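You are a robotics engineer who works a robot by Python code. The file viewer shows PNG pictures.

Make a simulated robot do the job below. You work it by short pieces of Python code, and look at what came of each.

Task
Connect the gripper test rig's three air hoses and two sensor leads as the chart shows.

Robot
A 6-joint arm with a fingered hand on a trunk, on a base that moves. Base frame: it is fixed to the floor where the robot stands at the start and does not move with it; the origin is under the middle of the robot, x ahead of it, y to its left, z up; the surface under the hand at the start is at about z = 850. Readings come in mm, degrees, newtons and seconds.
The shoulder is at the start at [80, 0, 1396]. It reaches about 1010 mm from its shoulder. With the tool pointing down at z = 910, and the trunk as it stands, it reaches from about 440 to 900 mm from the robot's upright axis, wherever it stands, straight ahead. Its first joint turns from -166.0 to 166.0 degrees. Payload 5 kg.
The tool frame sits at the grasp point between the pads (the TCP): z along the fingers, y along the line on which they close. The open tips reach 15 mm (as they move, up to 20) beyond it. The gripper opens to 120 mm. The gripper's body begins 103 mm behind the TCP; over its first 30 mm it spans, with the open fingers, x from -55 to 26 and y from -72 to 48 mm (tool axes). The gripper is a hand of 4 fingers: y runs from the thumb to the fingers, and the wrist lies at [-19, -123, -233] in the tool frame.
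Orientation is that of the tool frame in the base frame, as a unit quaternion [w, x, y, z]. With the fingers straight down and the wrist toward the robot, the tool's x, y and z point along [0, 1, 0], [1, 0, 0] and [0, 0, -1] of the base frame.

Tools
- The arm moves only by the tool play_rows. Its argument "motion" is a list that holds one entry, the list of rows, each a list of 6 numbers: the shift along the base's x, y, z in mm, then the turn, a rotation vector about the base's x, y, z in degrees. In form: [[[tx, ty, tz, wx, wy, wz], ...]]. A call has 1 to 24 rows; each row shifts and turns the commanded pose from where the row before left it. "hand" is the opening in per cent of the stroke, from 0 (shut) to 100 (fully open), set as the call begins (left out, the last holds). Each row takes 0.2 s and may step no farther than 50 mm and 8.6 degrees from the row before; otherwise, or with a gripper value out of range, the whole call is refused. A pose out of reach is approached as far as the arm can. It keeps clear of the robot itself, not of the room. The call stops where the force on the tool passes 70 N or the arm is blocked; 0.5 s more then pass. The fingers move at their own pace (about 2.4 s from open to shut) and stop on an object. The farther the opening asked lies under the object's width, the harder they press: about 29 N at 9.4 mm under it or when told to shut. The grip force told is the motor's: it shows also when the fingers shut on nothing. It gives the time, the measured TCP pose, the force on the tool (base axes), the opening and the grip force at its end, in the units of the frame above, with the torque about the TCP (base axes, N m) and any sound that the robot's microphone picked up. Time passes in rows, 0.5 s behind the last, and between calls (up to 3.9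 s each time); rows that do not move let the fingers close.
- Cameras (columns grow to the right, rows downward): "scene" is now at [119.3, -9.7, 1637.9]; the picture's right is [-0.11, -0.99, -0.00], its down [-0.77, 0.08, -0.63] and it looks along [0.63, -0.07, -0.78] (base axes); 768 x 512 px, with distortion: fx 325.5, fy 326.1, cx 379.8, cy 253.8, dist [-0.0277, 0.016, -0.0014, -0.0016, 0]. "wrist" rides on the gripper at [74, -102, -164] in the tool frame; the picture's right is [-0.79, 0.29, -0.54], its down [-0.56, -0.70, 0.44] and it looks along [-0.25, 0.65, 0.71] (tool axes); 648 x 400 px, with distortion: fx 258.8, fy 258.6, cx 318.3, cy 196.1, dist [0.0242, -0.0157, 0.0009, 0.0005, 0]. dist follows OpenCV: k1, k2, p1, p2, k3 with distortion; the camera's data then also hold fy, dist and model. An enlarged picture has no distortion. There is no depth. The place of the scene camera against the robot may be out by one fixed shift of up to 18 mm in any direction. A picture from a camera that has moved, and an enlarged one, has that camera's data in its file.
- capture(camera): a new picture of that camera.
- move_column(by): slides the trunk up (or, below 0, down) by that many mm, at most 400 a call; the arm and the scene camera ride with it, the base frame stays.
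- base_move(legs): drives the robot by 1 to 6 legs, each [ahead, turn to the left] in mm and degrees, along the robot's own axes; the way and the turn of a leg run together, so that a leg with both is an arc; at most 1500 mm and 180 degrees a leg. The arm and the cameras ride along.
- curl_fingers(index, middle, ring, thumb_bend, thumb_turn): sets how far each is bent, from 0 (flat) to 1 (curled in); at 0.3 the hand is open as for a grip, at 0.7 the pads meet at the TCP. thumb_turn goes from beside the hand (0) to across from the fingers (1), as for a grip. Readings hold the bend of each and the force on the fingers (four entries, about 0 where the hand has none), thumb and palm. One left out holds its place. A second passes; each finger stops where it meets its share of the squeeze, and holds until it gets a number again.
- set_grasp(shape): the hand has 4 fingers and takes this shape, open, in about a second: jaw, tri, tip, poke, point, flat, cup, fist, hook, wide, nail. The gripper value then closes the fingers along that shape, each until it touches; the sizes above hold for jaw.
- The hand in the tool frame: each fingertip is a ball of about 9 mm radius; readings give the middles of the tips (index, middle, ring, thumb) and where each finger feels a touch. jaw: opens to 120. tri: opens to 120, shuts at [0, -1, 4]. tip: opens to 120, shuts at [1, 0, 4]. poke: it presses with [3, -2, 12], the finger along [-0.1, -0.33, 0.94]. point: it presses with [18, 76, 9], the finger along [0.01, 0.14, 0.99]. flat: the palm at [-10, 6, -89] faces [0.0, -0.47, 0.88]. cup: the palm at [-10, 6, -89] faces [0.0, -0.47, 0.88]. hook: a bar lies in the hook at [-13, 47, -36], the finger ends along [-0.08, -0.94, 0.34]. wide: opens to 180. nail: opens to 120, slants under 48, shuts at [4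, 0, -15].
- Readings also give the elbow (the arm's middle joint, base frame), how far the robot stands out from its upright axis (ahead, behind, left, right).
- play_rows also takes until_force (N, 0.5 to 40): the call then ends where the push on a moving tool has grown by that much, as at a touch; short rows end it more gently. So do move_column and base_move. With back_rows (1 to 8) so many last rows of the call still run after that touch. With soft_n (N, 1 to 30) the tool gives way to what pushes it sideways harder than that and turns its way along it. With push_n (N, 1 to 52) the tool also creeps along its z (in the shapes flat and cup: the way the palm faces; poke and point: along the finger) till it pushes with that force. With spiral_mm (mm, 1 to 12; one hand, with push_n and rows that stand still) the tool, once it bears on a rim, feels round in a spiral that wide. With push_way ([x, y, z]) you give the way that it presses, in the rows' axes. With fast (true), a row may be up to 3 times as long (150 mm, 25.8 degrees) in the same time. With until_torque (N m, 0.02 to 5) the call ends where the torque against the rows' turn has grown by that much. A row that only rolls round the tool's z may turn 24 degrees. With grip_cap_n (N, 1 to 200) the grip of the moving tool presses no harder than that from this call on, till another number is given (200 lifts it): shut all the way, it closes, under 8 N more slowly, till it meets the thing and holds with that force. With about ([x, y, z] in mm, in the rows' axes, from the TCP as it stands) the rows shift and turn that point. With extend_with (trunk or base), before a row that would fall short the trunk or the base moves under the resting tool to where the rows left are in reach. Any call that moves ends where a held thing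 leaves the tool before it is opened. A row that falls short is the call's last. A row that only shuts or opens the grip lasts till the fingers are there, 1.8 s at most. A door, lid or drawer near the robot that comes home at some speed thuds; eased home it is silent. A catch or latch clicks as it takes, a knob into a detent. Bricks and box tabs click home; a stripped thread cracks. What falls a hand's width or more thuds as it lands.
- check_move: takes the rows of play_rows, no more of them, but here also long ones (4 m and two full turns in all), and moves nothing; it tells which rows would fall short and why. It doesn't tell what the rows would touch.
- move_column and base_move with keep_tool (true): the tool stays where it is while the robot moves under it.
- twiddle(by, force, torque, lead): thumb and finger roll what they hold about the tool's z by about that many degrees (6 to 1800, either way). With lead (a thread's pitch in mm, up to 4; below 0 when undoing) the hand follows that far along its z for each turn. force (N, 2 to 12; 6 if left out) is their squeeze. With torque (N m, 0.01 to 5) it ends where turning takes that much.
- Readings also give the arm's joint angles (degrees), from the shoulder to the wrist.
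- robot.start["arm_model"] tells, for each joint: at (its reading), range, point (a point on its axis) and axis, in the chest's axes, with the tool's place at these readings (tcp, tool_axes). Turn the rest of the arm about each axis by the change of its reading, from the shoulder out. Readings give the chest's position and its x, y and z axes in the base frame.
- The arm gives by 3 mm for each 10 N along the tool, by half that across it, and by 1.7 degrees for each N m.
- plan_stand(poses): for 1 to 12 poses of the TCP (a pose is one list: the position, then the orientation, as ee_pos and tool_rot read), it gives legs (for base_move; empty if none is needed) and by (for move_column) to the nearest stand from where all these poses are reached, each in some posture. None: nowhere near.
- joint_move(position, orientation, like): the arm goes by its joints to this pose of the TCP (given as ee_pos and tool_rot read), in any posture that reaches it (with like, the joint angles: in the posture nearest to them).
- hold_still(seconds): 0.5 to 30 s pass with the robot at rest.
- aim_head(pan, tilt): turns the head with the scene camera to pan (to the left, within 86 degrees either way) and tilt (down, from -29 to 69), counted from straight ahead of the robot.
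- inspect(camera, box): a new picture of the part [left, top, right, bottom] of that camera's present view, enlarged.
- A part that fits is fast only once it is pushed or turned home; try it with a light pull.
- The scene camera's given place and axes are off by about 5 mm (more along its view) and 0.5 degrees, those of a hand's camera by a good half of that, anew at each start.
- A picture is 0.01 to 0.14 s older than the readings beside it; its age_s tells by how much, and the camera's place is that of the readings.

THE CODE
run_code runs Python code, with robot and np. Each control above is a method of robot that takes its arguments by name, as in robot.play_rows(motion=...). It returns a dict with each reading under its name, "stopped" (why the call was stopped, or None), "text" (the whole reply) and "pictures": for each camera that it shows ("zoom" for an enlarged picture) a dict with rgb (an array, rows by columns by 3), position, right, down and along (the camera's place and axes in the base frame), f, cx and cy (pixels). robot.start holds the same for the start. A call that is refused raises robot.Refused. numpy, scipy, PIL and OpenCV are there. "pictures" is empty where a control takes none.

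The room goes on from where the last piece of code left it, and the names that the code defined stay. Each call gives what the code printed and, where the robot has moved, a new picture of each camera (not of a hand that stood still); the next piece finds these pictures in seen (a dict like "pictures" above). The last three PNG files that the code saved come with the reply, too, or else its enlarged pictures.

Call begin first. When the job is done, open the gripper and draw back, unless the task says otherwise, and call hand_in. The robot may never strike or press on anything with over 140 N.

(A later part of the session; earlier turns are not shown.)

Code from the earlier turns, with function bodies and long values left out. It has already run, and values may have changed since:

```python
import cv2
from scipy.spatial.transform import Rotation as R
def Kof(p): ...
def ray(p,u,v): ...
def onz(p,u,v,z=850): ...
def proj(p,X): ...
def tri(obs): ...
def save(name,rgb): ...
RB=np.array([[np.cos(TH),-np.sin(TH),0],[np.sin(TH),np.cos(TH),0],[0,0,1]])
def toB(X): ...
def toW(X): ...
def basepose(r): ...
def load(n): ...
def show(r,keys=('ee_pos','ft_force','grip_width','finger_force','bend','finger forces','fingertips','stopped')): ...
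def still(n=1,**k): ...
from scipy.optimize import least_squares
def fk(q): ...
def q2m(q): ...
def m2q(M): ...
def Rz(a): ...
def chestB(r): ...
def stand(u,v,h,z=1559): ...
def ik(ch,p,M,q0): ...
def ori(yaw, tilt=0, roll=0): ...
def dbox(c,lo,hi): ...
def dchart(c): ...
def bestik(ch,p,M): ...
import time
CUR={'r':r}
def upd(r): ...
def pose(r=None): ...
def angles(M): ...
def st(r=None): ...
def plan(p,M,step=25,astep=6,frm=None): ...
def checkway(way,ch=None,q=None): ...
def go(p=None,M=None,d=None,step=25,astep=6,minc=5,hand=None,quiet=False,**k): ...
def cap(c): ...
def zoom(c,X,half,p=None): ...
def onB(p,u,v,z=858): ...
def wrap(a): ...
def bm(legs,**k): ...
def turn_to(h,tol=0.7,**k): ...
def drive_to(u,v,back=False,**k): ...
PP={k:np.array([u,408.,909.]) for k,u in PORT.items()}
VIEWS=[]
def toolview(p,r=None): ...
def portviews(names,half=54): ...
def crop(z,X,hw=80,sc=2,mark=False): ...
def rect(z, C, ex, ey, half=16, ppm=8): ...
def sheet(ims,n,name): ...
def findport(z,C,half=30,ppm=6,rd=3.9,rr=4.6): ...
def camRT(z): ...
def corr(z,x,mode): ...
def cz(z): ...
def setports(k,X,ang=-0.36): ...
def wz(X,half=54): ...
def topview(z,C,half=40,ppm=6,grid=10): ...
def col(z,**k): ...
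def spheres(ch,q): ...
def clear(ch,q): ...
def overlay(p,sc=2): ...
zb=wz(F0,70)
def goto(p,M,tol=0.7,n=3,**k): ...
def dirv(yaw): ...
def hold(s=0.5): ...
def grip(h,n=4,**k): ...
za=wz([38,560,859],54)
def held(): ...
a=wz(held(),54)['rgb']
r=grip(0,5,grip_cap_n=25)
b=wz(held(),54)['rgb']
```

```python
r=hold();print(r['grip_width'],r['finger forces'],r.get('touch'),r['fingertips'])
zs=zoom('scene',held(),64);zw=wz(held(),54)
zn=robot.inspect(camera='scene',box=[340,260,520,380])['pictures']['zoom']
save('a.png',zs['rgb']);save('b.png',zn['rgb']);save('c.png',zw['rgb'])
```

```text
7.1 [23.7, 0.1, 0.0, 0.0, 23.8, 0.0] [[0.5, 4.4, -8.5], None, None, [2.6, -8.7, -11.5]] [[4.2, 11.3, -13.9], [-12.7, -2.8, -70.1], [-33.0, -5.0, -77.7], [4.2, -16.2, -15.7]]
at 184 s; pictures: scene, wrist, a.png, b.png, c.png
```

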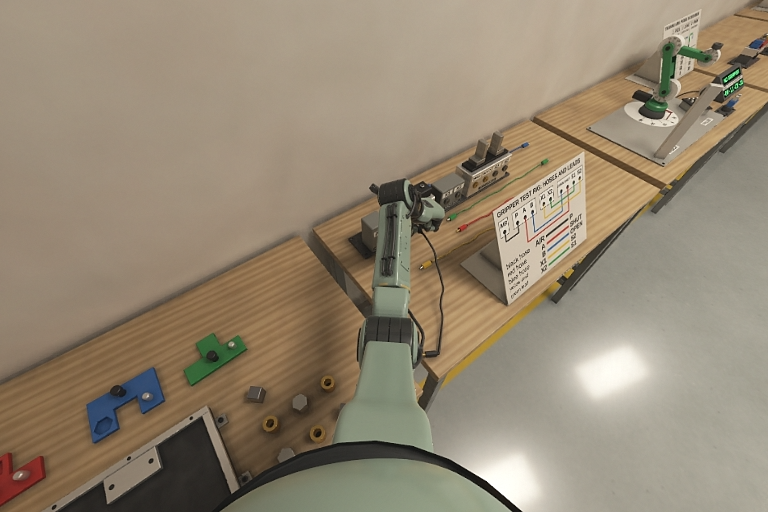

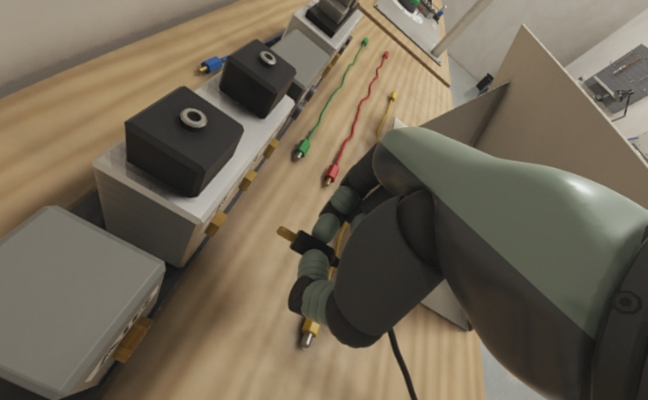

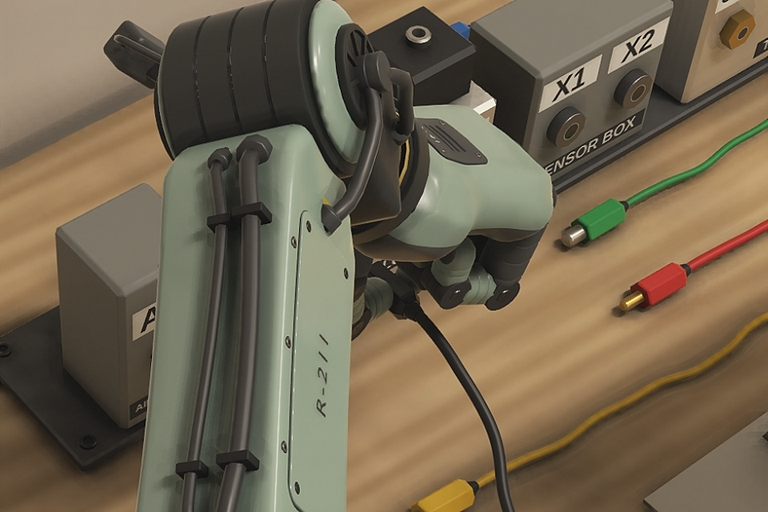

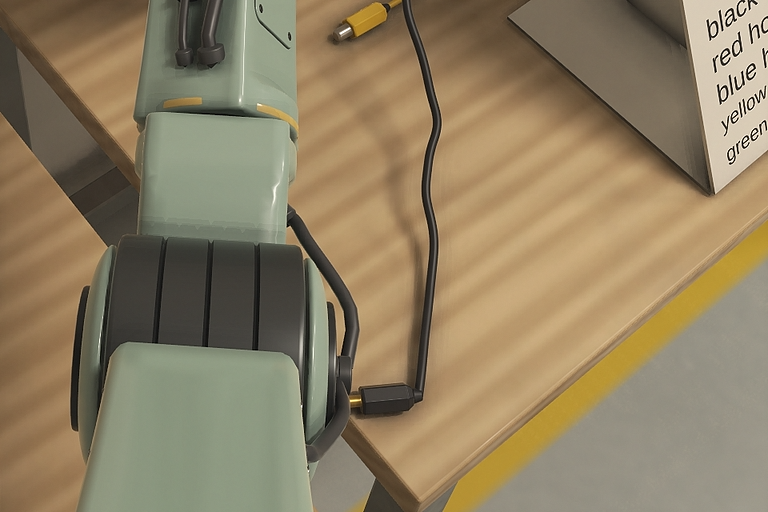

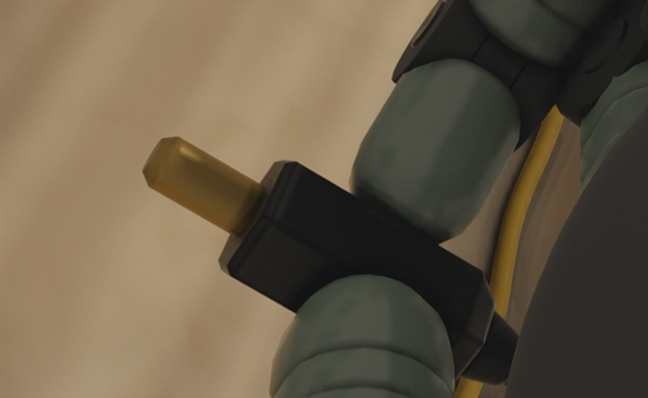

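```python
from scipy.ndimage import map_coordinates,gaussian_filter
DIM=dict(R=9.0,cf=0.8,Lb=29.0,Lt=4.0,Rt=6.3,rp=3.6,Lp=14.0,cp=1.3,rp2=2.4)
def pframe(x):
    # x: front-face centre (bench frame), yaw, pitch(up), roll
    return np.array(x[:3],float),R.from_euler('ZYX',[x[3],-x[4],x[5]],degrees=True).as_matrix()
def pedges(D,camp,n=7):
    # visible edge samples in the plug frame: list of (function of dims -> point, tangent point, weight)
    out=[];a=np.radians(np.arange(6)*60.)
    rings=lambda D:[(0,D['R']-D['cf']),(-D['cf'],D['R']),(-D['Lb'],D['R']),(-D['Lb']-D['Lt'],D['Rt'])]
    def V(D,i,k): x,r=rings(D)[i];return np.array([x,r*np.cos(a[k%6]),r*np.sin(a[k%6])])
    def fvis(i,k):
        if i<0: return camp[0]>0
        if i>2: return camp[0]<-D['Lb']-D['Lt']
        p0,p1,p2=V(D,i,k),V(D,i,k+1),V(D,i+1,k);nn=np.cross(p1-p0,p2-p0)
        if nn[1:]@(p0+p1)[1:]<0: nn=-nn
        return nn@(camp-p0)>0
    def hidpin(P):
        d=camp-P;d/=np.linalg.norm(d);t=np.linspace(.3,25,60)[:,None];Q=P+t*d
        return np.any((Q[:,0]>0)&(Q[:,0]<D['Lp'])&(np.hypot(Q[:,1],Q[:,2])<D['rp']+.3))
    def hidbody(P):
        d=camp-P;d/=np.linalg.norm(d);t=np.linspace(.3,25,60)[:,None];Q=P+t*d
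        return np.any((Q[:,0]<0)&(np.hypot(Q[:,1],Q[:,2])<D['R']))
    def add(fa,fb,m,w,chk=None):
        for s in (np.arange(m)+.7)/(m+.4):
            P=fa(D)*(1-s)+fb(D)*s
            if chk is None or not chk(P): out.append((fa,fb,s,w))
    for k in range(6):
        for i in range(4):
            v1,v2=fvis(i-1,k),fvis(i,k)
            if v1 or v2: add(lambda D,i=i,k=k:V(D,i,k),lambda D,i=i,k=k:V(D,i,k+1),5,1 if v1!=v2 else .5,hidpin)
        for i in (1,2):
            v1,v2=fvis(i,k-1),fvis(i,k)
            if v1 or v2: add(lambda D,i=i,k=k:V(D,i,k),lambda D,i=i,k=k:V(D,i+1,k),16 if i==1 else 2,1 if v1!=v2 else .4)
    c=np.arctan2(camp[2],camp[1])
    C=lambda x,r,t:np.array([x,r*np.cos(t),r*np.sin(t)])
    for t in (c+np.pi/2-.02,c-np.pi/2+.02):
        add(lambda D,t=t:C(0,D['rp'],t),lambda D,t=t:C(D['Lp']-D['cp'],D['rp'],t),12,1,hidbody)
        add(lambda D,t=t:C(D['Lp']-D['cp'],D['rp'],t),lambda D,t=t:C(D['Lp'],D['rp2'],t),1,.5)
    for t in np.linspace(-1.1,1.1,7):
        t2=t+c+(np.pi if camp[0]>D['Lp'] else 0)
        add(lambda D,t=t2:C(D['Lp'],D['rp2'],t-.05),lambda D,t=t2:C(D['Lp'],D['rp2'],t+.05),1,1.3)
        if camp[0]>D['Lp']: add(lambda D,t=t+c:C(D['Lp'],D['rp2'],t-.05),lambda D,t=t+c:C(D['Lp'],D['rp2'],t+.05),1,.4)
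        add(lambda D,t=t+c:C(0,D['rp'],t-.05),lambda D,t=t+c:C(0,D['rp'],t+.05),1,.5,hidbody if camp[0]<0 else None)
    return out
def epts(E,D):
    A=np.array([e[0](D) for e in E]);B=np.array([e[1](D) for e in E]);s=np.array([e[2] for e in E])[:,None]
    T=(B-A)/np.linalg.norm(B-A,axis=1,keepdims=True);return A*(1-s)+B*s,T
def pj(z,P):
    X=toW(P)-z['position'];d=X@z['along'];return np.c_[z['cx']+z['f']*(X@z['right'])/d,z['cy']+z['f']*(X@z['down'])/d]
def prep(z):
    if 'L' not in z:
        im=z['rgb'].astype(float);z['L']=[gaussian_filter(np.log(im[...,c]+18),1.0) for c in range(3)]
    return z['L']
def measure(z,x,D,rng,occ=None):
    o,M=pframe(x);E=pedges(D,(toB(z['position'])-o)@M);P,T=epts(E,D)
    uv=pj(z,o+P@M.T);t=pj(z,o+(P+T*.2)@M.T)-uv;t/=np.linalg.norm(t,axis=1,keepdims=True)+1e-9;nn=np.c_[-t[:,1],t[:,0]]
    s=np.arange(-rng-1,rng+1.01,.5);L=prep(z);prof=np.zeros((3,len(E),len(s)))
    for dt in (-2,0,2):
        Q=uv[:,None]+s[None,:,None]*nn[:,None]+dt*t[:,None]
        for c in range(3): prof[c]+=map_coordinates(L[c],[Q[...,1],Q[...,0]],order=1,mode='nearest')/3
    g=np.sqrt(((prof[...,4:]-prof[...,:-4])**2).sum(0));s=s[2:-2]
    pk=np.zeros_like(g);pk[:,1:-1]=np.where((g[:,1:-1]>=g[:,2:])&(g[:,1:-1]>=g[:,:-2]),g[:,1:-1],0)
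    k=(np.sqrt(pk)*np.exp(-s**2/(2*(rng*.7)**2))).argmax(1);gs=pk[np.arange(len(E)),k]
    H,W=L[0].shape;ok=(gs>.025)&(uv[:,0]>3)&(uv[:,0]<W-4)&(uv[:,1]>3)&(uv[:,1]<H-4)
    if occ is not None: ok&=~occ(P,uv,(toB(z['position'])-o)@M)
    w=np.array([e[3] for e in E])*np.minimum(1,gs/.12)**.5*ok
    return E,uv+s[k][:,None]*nn,nn,w
def drawfit(z,x,D,occ=None,sc=2):
    im=cv2.resize((255*(z['rgb']/255.)**.6).astype(np.uint8),None,fx=sc,fy=sc,interpolation=cv2.INTER_CUBIC)
    E,q,nn,w=measure(z,x,D,3,occ);o,M=pframe(x);P,T=epts(E,D)
    for u,ww in zip((pj(z,o+P@M.T)+.5)*sc-.5,w): cv2.circle(im,(int(round(u[0]*4)),int(round(u[1]*4))),6,(0,255,255) if ww>0 else (255,0,255),-1,cv2.LINE_AA,2)
    return im
def fitplug(zs,xs,D,free=(),prior=None,occ=None,rngs=(14,10,7,5,4,3,3)):
    xs=[np.array(x,float) for x in xs];D=dict(D);D0=dict(D)
    for rng in rngs:
        ms=[measure(z,x,D,rng,occ[i] if occ else None) for i,(z,x) in enumerate(zip(zs,xs))]
        fr=free if rng<=7 else ()
        cache=[epts(m[0],D)[0] for m in ms]
        def f(y):
            Dd=dict(D);Dd.update(zip(fr,y[6*len(zs):]));res=[]
            for i,(z,(E,q,nn,w)) in enumerate(zip(zs,ms)):
                o,M=pframe(y[6*i:6*i+6]);P=epts(E,Dd)[0] if fr else cache[i]
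                e=((pj(z,o+P@M.T)-q)*nn).sum(1);c=max(1.,rng/4);res.append(w*np.sign(e)*c*np.sqrt(np.log1p((e/c)**2)))
                if prior: res.append(prior[i](y[6*i:6*i+6]))
            res.append([(Dd[k]-D0[k])/1. for k in fr]);return np.concatenate(res)
        s=least_squares(f,np.r_[np.concatenate(xs),[D[k] for k in fr]],max_nfev=15,diff_step=None)
        xs=[s.x[6*i:6*i+6] for i in range(len(zs))];D.update(zip(fr,s.x[6*len(zs):]))
    score=[float((m[3]*np.exp(-(((pj(z,pframe(x)[0]+epts(m[0],D)[0]@pframe(x)[1].T)-m[1])*m[2]).sum(1))**2/2)).sum()) for z,x,m in zip(zs,xs,ms)]
    return xs,D,score
# dimensions from views of the plug on the bench
T1=za;T2=zb
x1=[35.2,572,857.8,91,0,0];x2=[37.8,575.5,857.8,89.3,0,0]
pr=lambda x:np.array([(x[2]-857.8)*10,x[4]*3,x[5]*.3])
xs,D1,sc=fitplug([T1,T2],[x1,x2],DIM,free=tuple(DIM),prior=[pr,pr],occ=[lambda P,uv,c:P[:,0]<-22,None])
print(xs,{k:round(v,2) for k,v in D1.items()},sc)
save('a.png',drawfit(T1,xs[0],D1));save('b.png',drawfit(T2,xs[1],D1))
```

```text
[array([ 35.46, 571.82, 857.78,  91.69,   0.16,   2.51]), array([ 38.12, 576.1 , 857.81,  88.86,  -0.14,  -2.24])] {'R': np.float64(8.75), 'cf': np.float64(0.47), 'Lb': np.float64(28.78), 'Lt': np.float64(3.53), 'Rt': np.float64(5.75), 'rp': np.float64(3.54), 'Lp': np.float64(13.88), 'cp': np.float64(1.36), 'rp2': np.float64(2.73)} [76.99939827965235, 104.9123751368813]
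at 184 s; pictures: a.png, b.png
```

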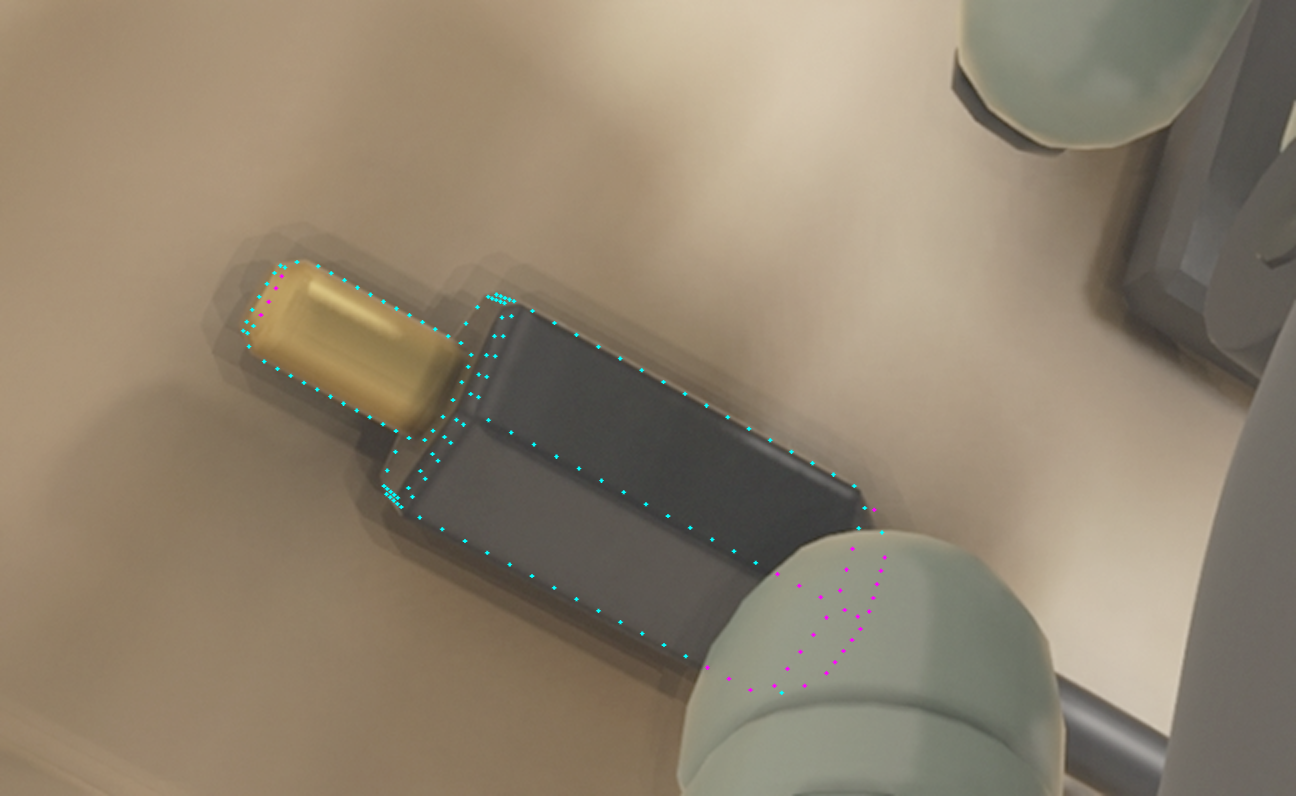

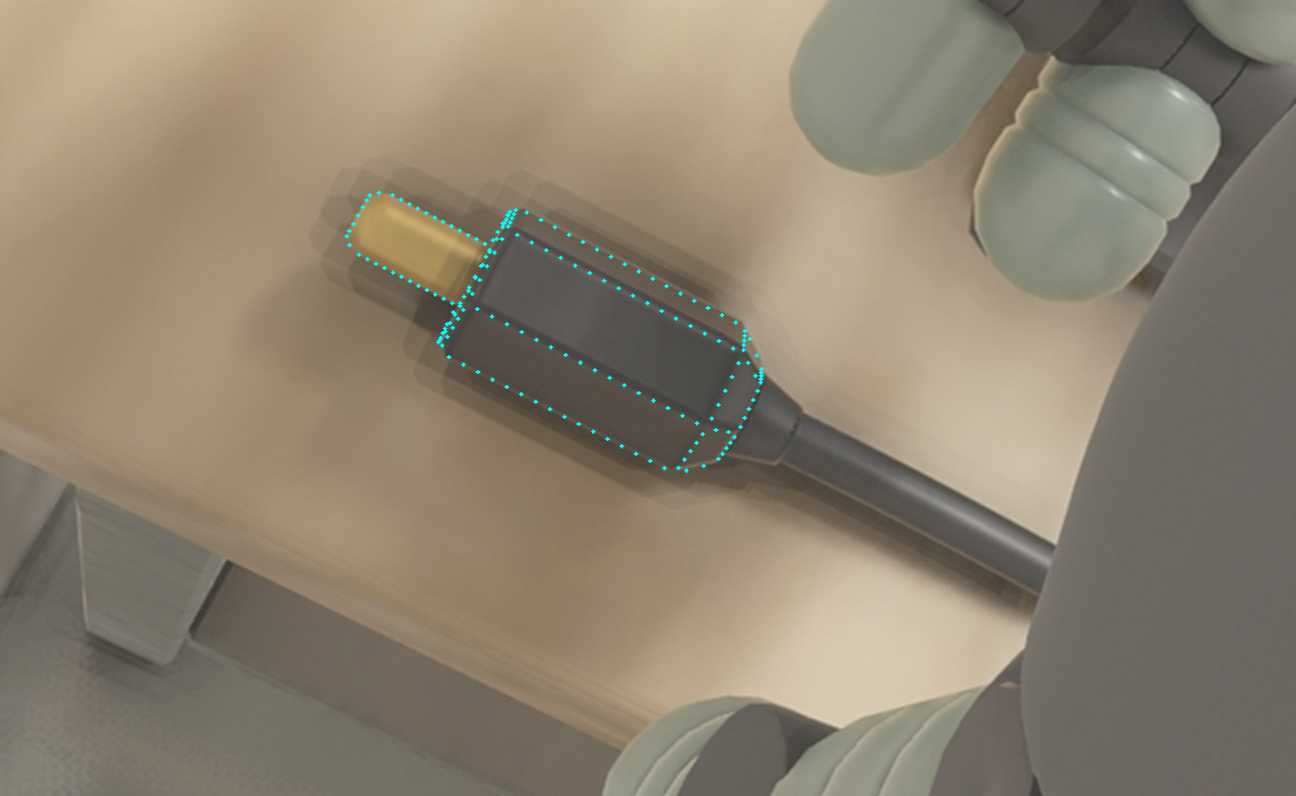

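```python
DH=dict(D1);DH['cf']=0.8
def segd(P0,P1,a,b):
    # least distance of sampled rays to a segment
    out=np.full(len(P0),1e9)
    d=(P1-P0);d/=np.linalg.norm(d,axis=1,keepdims=True)
    for s in np.linspace(0,1,6):
        c=a+(b-a)*s;w=c-P0;out=np.minimum(out,np.linalg.norm(w-d*(w*d).sum(1,keepdims=True),axis=1))
    return out
def inhand(D,init=None,rolls=(0,15,30,45),pitches=(0,),show=True,z=None):
    r=CUR['r'];p,M=pose();z=z or wz(held(),54);ft=np.array(r['fingertips']);cam=toB(z['position'])
    th=p+M@ft[3];ix=p+M@ft[0];mid=0.5*(th+ix)+M@np.array([0,.8,0])
    thuv=pj(z,np.array([th,th+M@np.array([0,-25,-3.])]));ixuv=pj(z,np.array([ix,ix+M@np.array([0,20,-8.])]));rad=z['f']*10.5/np.linalg.norm(th-cam)
    def occ(P,uv,c):
        o=np.zeros(len(uv),bool)
        for s in np.linspace(0,1,6): o|=np.linalg.norm(uv-(thuv[0]*(1-s)+thuv[1]*s),axis=1)<rad
        return o
    def prior(x):
        o,Mp=pframe(x);w=mid-o;e=(w-Mp[:,0]*(w@Mp[:,0]));return np.array([e@M[:,1]/1.0,(e@M[:,2]+2.5)/3.])
    res=[]
    if init is None:
        y,t,_=angles(M);starts=[np.r_[mid+M@np.array([14,0,2.5]),y,pt,ro] for ro in rolls for pt in pitches];rn=(30,20,14,10,7,5,4,3,3)
    else:
        o,Mp=init;Mw=M@Mp;e=R.from_matrix(Mw).as_euler('ZYX',degrees=True)
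        starts=[np.r_[p+M@o,e[0],-e[1]+pt,e[2]+ro] for ro in (0,-10,10) for pt in (0,-5,5)];rn=(14,10,7,5,4,3,3)
    for s in starts:
        xs,_,sc=fitplug([z],[s],D,prior=[prior],occ=[occ],rngs=rn);res.append((sc[0],xs[0]))
    res.sort(key=lambda a:-a[0])
    for sc,x in res[:4]:
        o,Mp=pframe(x);print('  score %.0f'%sc,x,'tip',o+Mp[:,0]*D['Lp'],'tool',(o-p)@M,'prior',prior(x))
    x=res[0][1];o,Mp=pframe(x)
    if show: save('fit.png',drawfit(z,x,D,occ))
    IH.update(x=x,rel=((o-p)@M,M.T@Mp),z=z,tip=o+Mp[:,0]*D['Lp'],dir=Mp[:,0]);return x
IH={}
t=time.time();x=inhand(DH,pitches=(0,-8,8));print(time.time()-t)
```

```text
score 79 [219.78 366.61 961.23  88.47  -3.76   3.37] tip [220.15 380.45 960.32] tool [21.12 -0.99 -9.33] prior [-0.12 -0.33]
  score 72 [219.19 366.76 962.22  89.88  -1.47   3.25] tip [219.22 380.64 961.87] tool [ 21.33  -1.57 -10.31] prior [ 0.04 -0.23]
  score 71 [219.83 366.64 961.41  89.13  -4.09  54.53] tip [220.04 380.48 960.42] tool [21.16 -0.94 -9.5 ] prior [-0.37 -0.24]
  score 60 [221.74 364.25 958.15  91.58   1.19   7.43] tip [221.36 378.12 958.44] tool [18.61  0.95 -6.35] prior [-2.93 -1.85]
7.007403373718262
at 184 s; pictures: fit.png
```

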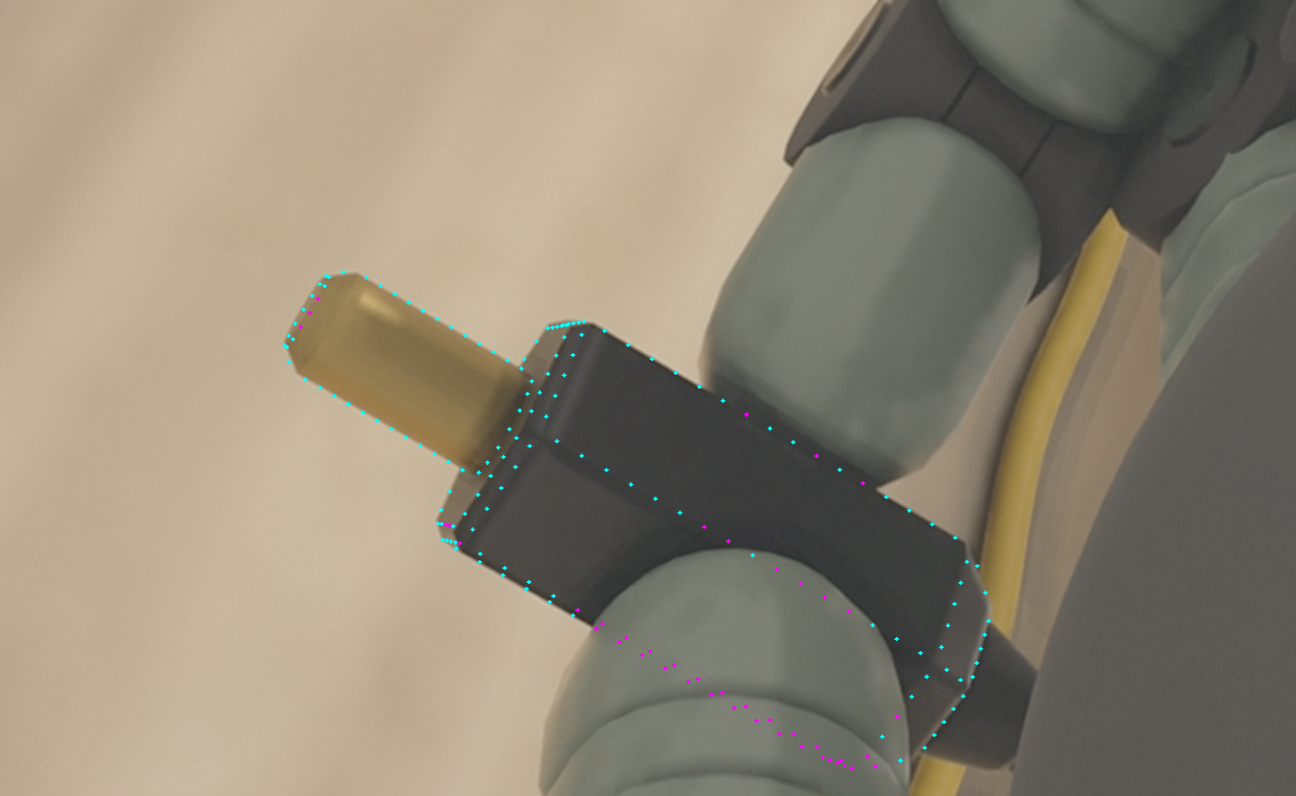

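```python
AXIS=dirv(89.64)
def align(port,gap,D,rot=True,**k):
    p,M=pose();d=IH['dir'];Rr=np.eye(3)
    if rot:
        ax=np.cross(d,AXIS);Rr=R.from_rotvec(ax/ max(np.linalg.norm(ax),1e-9)*np.arcsin(np.linalg.norm(ax))).as_matrix()
    tgt=PP[port]-gap*AXIS;k.setdefault('minc',0);k.setdefault('step',10)
    return go(p=tgt-Rr@(IH['tip']-p),M=Rr@M,**k)
def drawport(z,k,im,sc=2):
    C=PP[k];ex=np.cross(AXIS,[0,0,1]);ez=np.array([0,0,1.])
    def poly(P,c): cv2.polylines(im,[(((pj(z,P)+.5)*sc-.5)*4).round().astype(np.int32)],False,c,1,cv2.LINE_AA,2)
    t=np.linspace(0,2*np.pi,7 if k in('AIR','P','A','B','OPEN','SHUT') else 25)[:,None];rr=11.5 if len(t)==7 else 11
    poly(C+rr*(np.cos(t)*ex+np.sin(t)*ez),(255,0,0));t=np.linspace(0,2*np.pi,25)[:,None];poly(C+4.2*(np.cos(t)*ex+np.sin(t)*ez),(255,0,0))
    poly(np.array([C-AXIS*50,C+AXIS*10]),(0,255,0));return im
def look(port,D,**k):
    hold();p,M=pose();z=wz(p+M@np.array([30,-1,-12.]),54)
    x=inhand(D,init=IH['rel'],z=z,show=False,**k)
    save('fit.png',drawport(z,port,drawfit(z,x,D)));e=IH['tip']-PP[port]
    print('tip-port',e,'yaw %.1f pitch %.1f'%(x[3],x[4]),'touch',CUR['r'].get('touch'),'w',CUR['r']['grip_width']);return e
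align('P',22,DH);e=look('P',DH)
align('P',10,DH);e=look('P',DH)
```

```text
clr (49, 'finger', 'valve') p [227.14 360.86 897.1 ] ytr [91.08  6.42 -0.33] F [-0.69  1.39 -0.2 ] w 7.1 gf 25.1 q [ 13.  37.   0.  56. -25. -64.  54.] base [-345.5 -219.6   61.4] cz 1446.5 stop None
  score 68 [226.05 381.2  908.27  88.35  -3.32   4.01] tip [226.45 395.06 907.47] tool [21.5  -0.57 -8.42] prior [-0.22 -0.27]
  score 68 [225.51 381.03 909.14  90.93   0.69   3.93] tip [225.28 394.91 909.3 ] tool [21.44 -1.11 -9.3 ] prior [-0.49 -0.41]
  score 67 [225.5  381.04 909.14  90.92   0.64   3.88] tip [225.28 394.91 909.3 ] tool [21.45 -1.12 -9.31] prior [-0.48 -0.4 ]
  score 67 [226.07 381.19 908.2   88.37  -3.4    3.99] tip [226.47 395.04 907.38] tool [21.48 -0.55 -8.35] prior [-0.25 -0.28]
tip-port [  1.85 -20.18  -3.53] yaw 88.4 pitch -3.3 touch [[2.0, 4.9, -9.0], None, None, [3.5, -10.3, -10.8]] w 7.1
clr (39, 'finger', 'valve') p [226.12 370.07 900.7 ] ytr [92.44  9.96 -0.45] F [-0.17 -0.41 -0.3 ] w 7.1 gf 25.6 q [ 14.  36.   0.  58. -22. -62.  54.] base [-345.5 -219.6   61.4] cz 1446.5 stop None
  score 67 [224.9  388.5  909.72  89.45  -0.3    4.61] tip [225.04 402.38 909.65] tool [19.9  -0.49 -5.67] prior [-0.27 -1.19]
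  score 66 [224.92 388.49 909.68  89.48  -0.3    4.49] tip [225.05 402.37 909.6 ] tool [19.89 -0.47 -5.62] prior [-0.29 -1.21]
  score 65 [224.96 388.49 909.61  89.45  -0.33   4.67] tip [225.09 402.37 909.53] tool [19.87 -0.44 -5.56] prior [-0.32 -1.23]
  score 65 [224.89 388.5  909.72  89.49  -0.27   4.43] tip [225.02 402.37 909.65] tool [19.9  -0.5  -5.67] prior [-0.27 -1.2 ]
tip-port [  0.44 -12.86  -1.35] yaw 89.5 pitch -0.3 touch [[2.1, 4.8, -8.1], None, None, [4.0, -11.1, -10.4]] w 7.1
at 188 s; pictures: scene, wrist, fit.png
```

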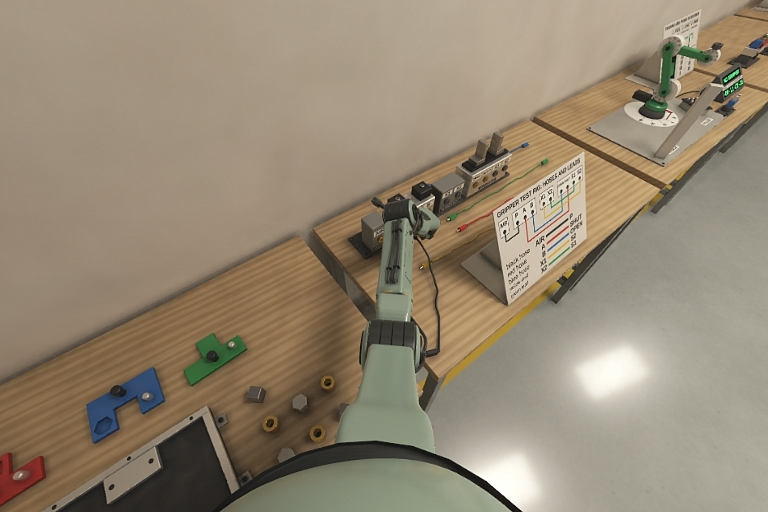

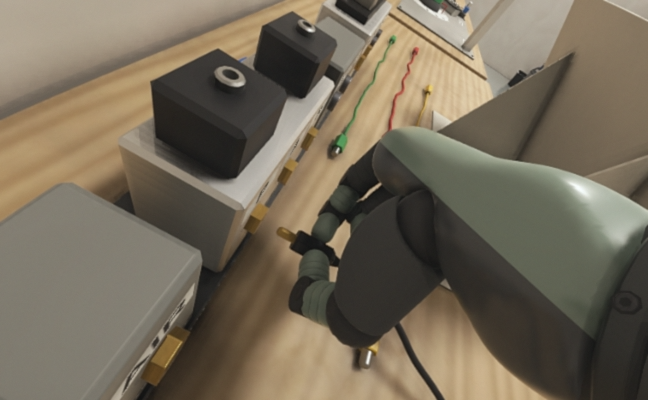

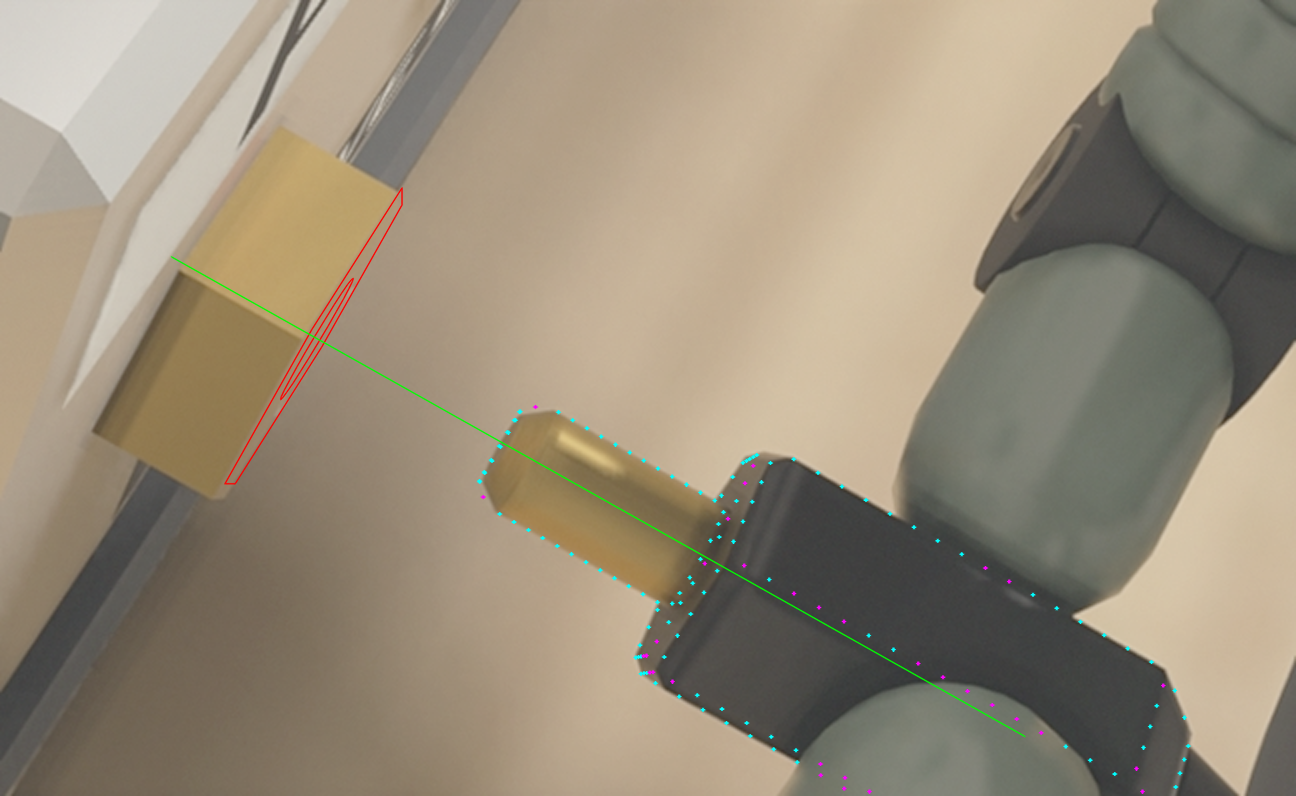

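```python
_c=[cz(z) for z in VIEWS if z['name']=='AIR']
CMc=R.from_matrix([z['tM'].T@camRT(z)[0] for z in _c]).mean().as_matrix();CTc=np.mean([(z['position']-z['tp'])@z['tM'] for z in _c],0);print(CTc)
def camtool(z):
    Rc,t=camRT(z);M=Rc@CMc.T;return toB(t-M@CTc),RB.T@M
def touches(n=5):
    T=[]
    for i in range(n):
        t=hold().get('touch')
        if t and t[0] is not None and t[3] is not None: T.append([t[0],t[3]])
    return np.mean(T,0),np.std(T,0)
def inhand(D,init=None,rolls=(0,15,30,45),pitches=(0,-8,8),show=True,z=None,nt=4):
    T,sd=touches(nt);r=CUR['r'];z=z or wz(held(),54);p,M=camtool(z);ft=np.array(r['fingertips']);cam=toB(z['position'])
    th=p+M@ft[3];mid=p+M@T.mean(0)
    thuv=pj(z,np.array([th,th+M@np.array([0,-25,-3.])]));rad=z['f']*10.5/np.linalg.norm(th-cam)
    def occ(P,uv,c):
        o=np.zeros(len(uv),bool)
        for s in np.linspace(0,1,6): o|=np.linalg.norm(uv-(thuv[0]*(1-s)+thuv[1]*s),axis=1)<rad
        return o
    def prior(x):
        o,Mp=pframe(x);w=mid-o;e=(w-Mp[:,0]*(w@Mp[:,0]));return np.array([e@M[:,1]/0.35,e@M[:,2]/1.0])
    res=[]
    if init is None:
        y,t,_=angles(M);starts=[np.r_[mid+M@np.array([16,0,0]),y,pt-t,ro] for ro in rolls for pt in pitches];rn=(30,20,14,10,7,5,4,3,3)
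    else:
        o,Mp=init;Mw=M@Mp;e=R.from_matrix(Mw).as_euler('ZYX',degrees=True)
        starts=[np.r_[p+M@o,e[0],-e[1]+pt,e[2]+ro] for ro in (0,-10,10) for pt in (0,-5,5)];rn=(14,10,7,5,4,3,3)
    for s in starts:
        xs,_,sc=fitplug([z],[s],D,prior=[prior],occ=[occ],rngs=rn);res.append((sc[0]-0.5*(prior(xs[0])**2).sum(),xs[0]))
    res.sort(key=lambda a:-a[0]);print('  touch',T.ravel(),'cam-ee',p-pose()[0])
    for sc,x in res[:3]:
        o,Mp=pframe(x);print('  score %.0f'%sc,x,'tip',o+Mp[:,0]*D['Lp'],'tool',(o-p)@M,'prior',prior(x))
    x=res[0][1];o,Mp=pframe(x)
    if show: save('fit.png',drawfit(z,x,D,occ))
    IH.update(x=x,rel=((o-p)@M,M.T@Mp),z=z,tip=o+Mp[:,0]*D['Lp'],dir=Mp[:,0],occ=occ);return x
e=look('P',DH)
```

```text
[  71.27 -100.64 -165.6 ]
  touch [  2.17   4.85  -8.8    4.12 -10.18 -11.15] cam-ee [ 1.35 -0.48 -1.53]
  score 67 [224.99 388.48 909.49  89.49  -0.26   4.65] tip [225.11 402.36 909.43] tool [20.62 -1.8  -6.89] prior [0.01 0.04]
  score 66 [225.02 388.46 909.4   89.5   -0.31   4.81] tip [225.14 402.33 909.33] tool [20.58 -1.76 -6.81] prior [-0.09 -0.03]
  score 66 [225.07 388.45 909.33  89.44  -0.4    4.68] tip [225.21 402.33 909.23] tool [20.56 -1.71 -6.74] prior [-0.19 -0.07]
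tip-port [  0.51 -12.87  -1.57] yaw 89.5 pitch -0.3 touch [[2.6, 5.0, -8.2], None, None, [3.7, -10.0, -10.8]] w 7.1
at 190 s; pictures: scene, wrist, fit.png
```

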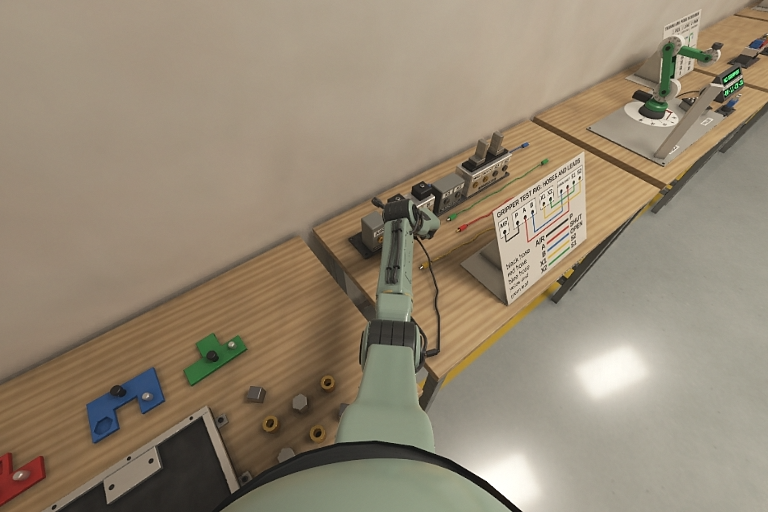

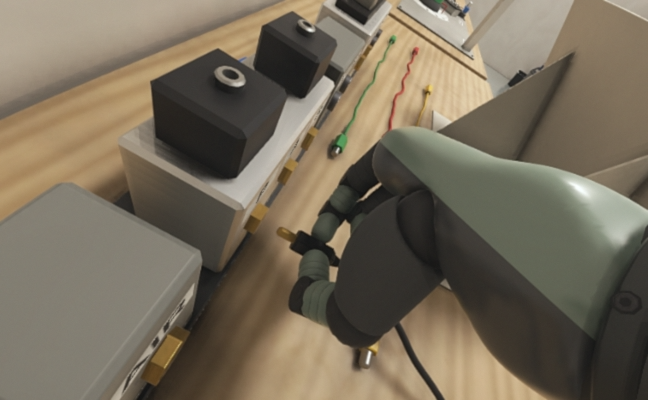

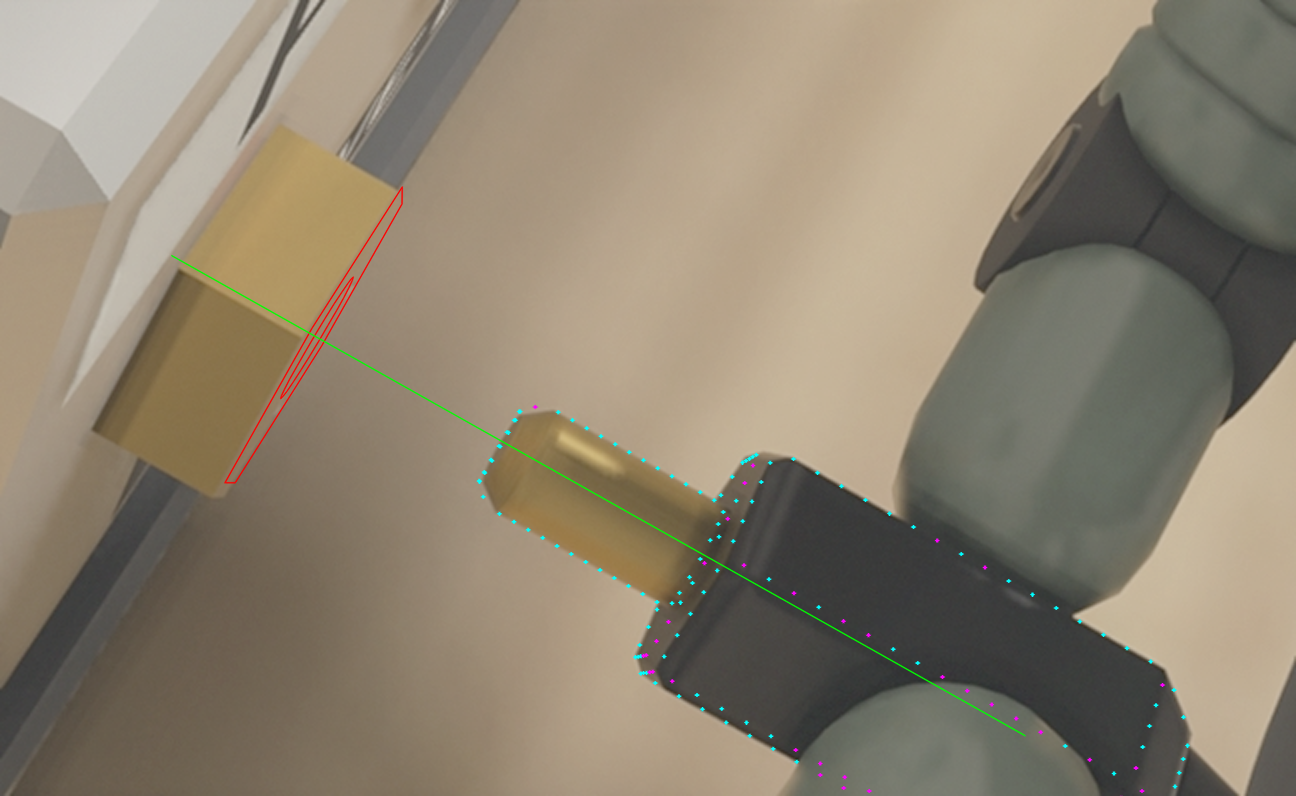

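```python
go(d=[-0.8,6,1.4],step=3,minc=0)
e=look('P',DH)
r=go(d=AXIS*16+[-e[0]-0.3,0,-e[2]],step=1.5,minc=0,until_force=4)
e=look('P',DH)
```

```text
clr (35, 'finger', 'valve') p [224.29 377.63 902.4 ] ytr [92.44  9.96 -0.45] F [ 0.23  1.26 -0.1 ] w 7.1 gf 25.4 q [ 13.  37.   0.  57. -23. -62.  54.] base [-345.5 -219.6   61.4] cz 1446.5 stop None
  touch [  1.35   5.05  -8.93   3.58  -9.92 -11.4 ] cam-ee [ 0.97 -1.06 -0.29]
  score 67 [222.88 395.73 911.84  89.46  -0.13   5.03] tip [223.01 409.61 911.81] tool [20.49 -1.42 -6.26] prior [-0.29 -0.64]
  score 66 [222.67 395.73 912.16  89.48  -0.14   4.79] tip [222.8  409.61 912.13] tool [20.55 -1.62 -6.58] prior [ 0.27 -0.32]
  score 66 [222.62 395.75 912.23  89.54  -0.09   4.93] tip [222.73 409.63 912.21] tool [20.59 -1.67 -6.65] prior [ 0.36 -0.27]
tip-port [-1.59 -5.63  0.81] yaw 89.5 pitch -0.1 touch [[0.6, 5.0, -7.8], None, None, [3.0, -9.6, -11.6]] w 7.1
clr (17, 'finger', 'valve') p [223.64 383.84 900.8 ] ytr [92.44  9.96 -0.45] F [ 1.03 -2.69 -0.3 ] w 7.3 gf 25.1 q [ 12.  38.   0.  55. -23. -61.  55.] base [-345.5 -219.6   61.4] cz 1446.5 stop stopped in row 8: the force on the tool changed by as much as was asked; the commanded pose now lies on the row's line, as far along as the tool got
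  touch [  1.02   4.47  -7.88   2.73 -10.12 -11.75] cam-ee [ 0.73 -0.2  -0.02]
  score 61 [221.86 401.3  910.33  89.71  -2.23  -7.46] tip [221.93 415.17 909.79] tool [19.13 -1.72 -6.35] prior [-0.87  0.26]
  score 60 [221.82 401.25 910.2   90.02  -0.27   5.86] tip [221.81 415.13 910.14] tool [19.06 -1.77 -6.23] prior [-1.   -0.46]
  score 60 [221.81 401.25 910.23  90.02  -0.27   5.83] tip [221.8  415.13 910.16] tool [19.06 -1.78 -6.26] prior [-0.97 -0.43]
tip-port [-2.67 -0.06 -1.21] yaw 89.7 pitch -2.2 touch [[1.0, 3.7, -7.4], None, None, [2.4, -10.5, -12.1]] w 7.3
at 198 s; pictures: scene, wrist, fit.png
```

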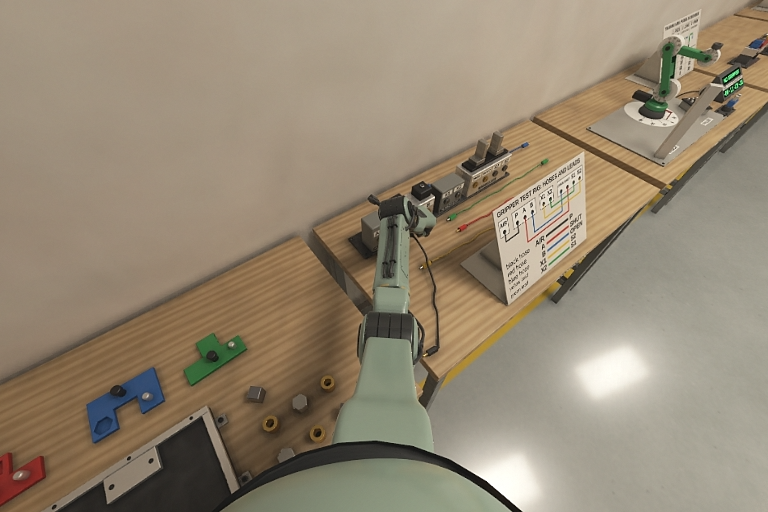

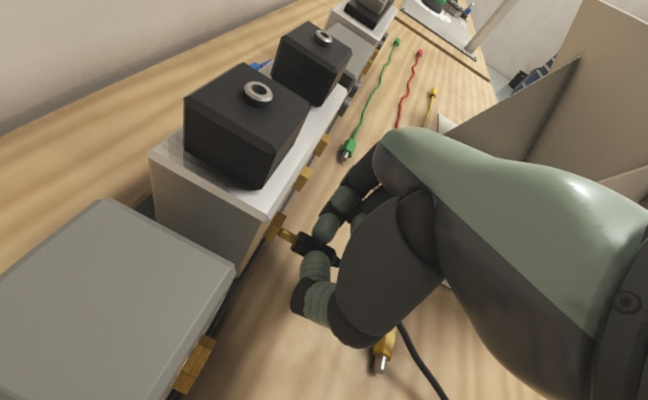

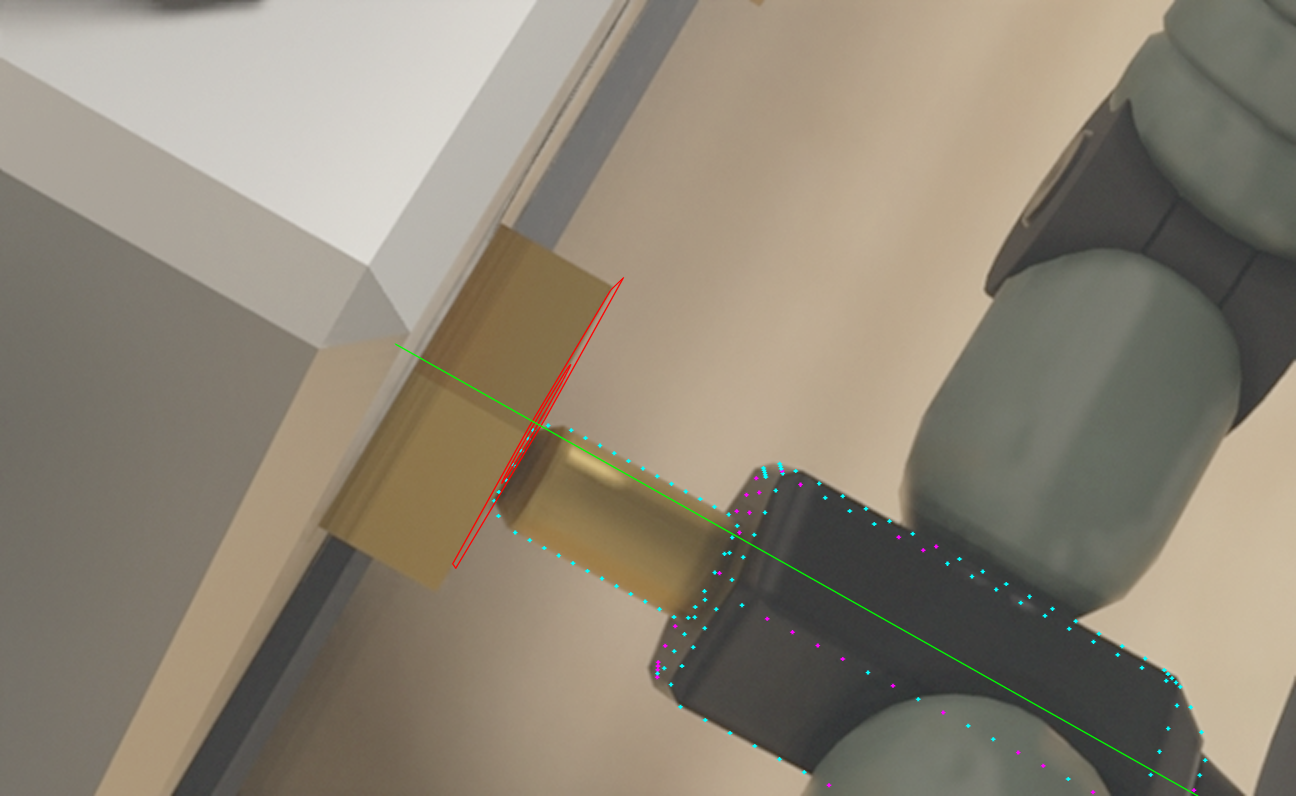

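```python
FD=dict(hexR=12.0,rndR=11.0,L=9.0)
def portfit(z,k,freeR=False,C0=None):
    hexa=k in('AIR','P','A','B','OPEN','SHUT');ex=np.cross(AXIS,[0,0,1]);ez=np.array([0,0,1.]);C0=PP[k] if C0 is None else C0;cam=toB(z['position'])
    def pts(C,Rr):
        c=cam-C;ca=np.arctan2(c@ez,c@ex);front=c@AXIS<0;P=[];T=[];Wt=[]
        rad=lambda t:np.cos(t)*ex+np.sin(t)*ez
        if hexa:
            vis=[np.cos(np.radians(60*j+30)-ca)>0.06 for j in range(6)]
            for j in range(6):
                if vis[j] or vis[j-1]:
                    for s in np.linspace(.8,4.5,7): P.append(C+Rr*rad(np.radians(60*j))+AXIS*s);T.append(AXIS);Wt.append(1 if vis[j]!=vis[j-1] else .5)
                if (vis[j] and not front) or (front and not vis[j]):
                    a,b=C+Rr*rad(np.radians(60*j)),C+Rr*rad(np.radians(60*j+60))
                    for s in np.linspace(.15,.85,7): P.append(a+(b-a)*s);T.append((b-a)/Rr);Wt.append(.7)
        else:
            for t in (ca+np.pi/2-.06,ca-np.pi/2+.06):
                for s in np.linspace(1.2,4.5,7): P.append(C+Rr*rad(t)+AXIS*s);T.append(AXIS);Wt.append(1)
            for t in ca+(np.pi if front else 0)+np.linspace(-1,1,16): P.append(C+(Rr-.6)*rad(t));T.append(rad(t+np.pi/2));Wt.append(.6)
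        return np.array(P),np.array(T),np.array(Wt)
    C=C0.copy();Rr=FD['hexR' if hexa else 'rndR'];L=prep(z)
    for rng in (14,9,6,4,3):
        P,T,Wt=pts(C,Rr);uv=pj(z,P);t=pj(z,P+T*.2)-uv;t/=np.linalg.norm(t,axis=1,keepdims=True);nn=np.c_[-t[:,1],t[:,0]]
        s=np.arange(-rng-1,rng+1.01,.5);prof=np.zeros((3,len(P),len(s)))
        for dt in (-2,0,2):
            Q=uv[:,None]+s[None,:,None]*nn[:,None]+dt*t[:,None]
            for c in range(3): prof[c]+=map_coordinates(L[c],[Q[...,1],Q[...,0]],order=1,mode='nearest')/3
        g=np.sqrt(((prof[...,4:]-prof[...,:-4])**2).sum(0));s=s[2:-2]
        kk=(g*np.exp(-s**2/(2*rng**2))).argmax(1);q=uv+s[kk][:,None]*nn;w=Wt*np.minimum(1,g.max(1)/.1)
        radial=(P-C)-np.outer((P-C)@AXIS,AXIS)
        def f(y):
            e=((pj(z,P+y[:3]+radial*y[3]/Rr)-q)*nn).sum(1);c=max(1,rng/4)
            return np.r_[w*np.sign(e)*c*np.sqrt(np.log1p((e/c)**2)),(C+y[:3]-C0)/.8,y[3]/(2 if freeR else .3)]
        y=least_squares(f,np.zeros(4)).x;C=C+y[:3];Rr+=y[3]
    return C,Rr,uv
def look(port,D,nt=2,**k):
    p,M=pose();z=wz(p+M@np.array([28,-1,-10.]),54)
    x=inhand(D,init=IH['rel'],z=z,show=False,nt=nt,**k)
    C,Rr,uv=portfit(z,port)
    im=drawfit(z,x,D,IH['occ'])
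    for u in (uv+.5)*2-.5: cv2.circle(im,(int(u[0]),int(u[1])),2,(255,0,0),-1)
    cv2.polylines(im,[((pj(z,np.array([C-AXIS*50,C+AXIS*10]))+.5)*2-.5).round().astype(np.int32)],False,(0,255,0),1,cv2.LINE_AA)
    save('fit.png',im);e=IH['tip']-C;e=e-AXIS*(e@AXIS)+np.array([0,e@AXIS,0]);IH['C']=C
    print('ERR',e,'yaw %.1f pitch %.1f'%(x[3],x[4]),'port shift',C-PP[port],'R %.2f'%Rr,'w',CUR['r']['grip_width']);return e
e=look('P',DH)
go(d=[0,-2.5,0],step=3,minc=0)
go(d=[-e[0],0,-e[2]],step=3,minc=0)
e=look('P',DH)
```

```text
touch [  0.9    5.25  -7.35   2.55 -10.15 -12.2 ] cam-ee [ 0.82 -0.15  0.01]
  score 67 [221.32 401.22 911.14  92.46   3.36   5.3 ] tip [220.73 415.06 911.95] tool [19.17 -2.35 -7.15] prior [-0.38 -0.61]
  score 64 [222.22 401.27 909.86  89.29  -2.99  -7.4 ] tip [222.4  415.13 909.14] tool [18.96 -1.46 -5.88] prior [-0.18  0.06]
  score 64 [222.22 401.26 909.86  89.15  -3.16  -7.67] tip [222.42 415.12 909.1 ] tool [18.95 -1.46 -5.88] prior [-0.05  0.12]
ERR [-2.84 -0.47  1.6 ] yaw 92.5 pitch 3.4 port shift [-1.02  0.3  -0.65] R 12.07 w 7.3
clr (30, 'finger', 'valve') p [224.46 381.24 900.4 ] ytr [92.44  9.96 -0.45] F [-0.06 -0.85 -0.3 ] w 7.3 gf 24.5 q [ 13.  37.   0.  56. -23. -61.  55.] base [-345.5 -219.6   61.4] cz 1446.5 stop None
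clr (30, 'finger', 'valve') p [227.41 380.9  899.9 ] ytr [92.44  9.96 -0.45] F [ 0.99 -0.07 -1.5 ] w 7.3 gf 25.0 q [ 13.  38.   0.  54. -23. -61.  55.] base [-345.5 -219.6   61.4] cz 1446.5 stop None
  touch [  0.7    4.8   -7.95   2.85  -9.8  -12.05] cam-ee [1.62 1.24 0.15]
  score 68 [225.04 399.96 911.68  92.92   3.92   4.23] tip [224.34 413.79 912.63] tool [19.77 -3.12 -8.23] prior [1.29 0.15]
  score 68 [225.05 399.96 911.67  92.9    3.9    4.22] tip [224.35 413.79 912.61] tool [19.76 -3.12 -8.21] prior [1.29 0.14]
  score 68 [225.06 399.96 911.64  92.9    3.9    4.26] tip [224.36 413.79 912.59] tool [19.76 -3.1  -8.19] prior [1.24 0.12]
ERR [ 0.09 -2.52  1.85] yaw 92.9 pitch 3.9 port shift [-0.34  1.07 -0.22] R 12.01 w 7.3
at 201 s; pictures: scene, wrist, fit.png
```

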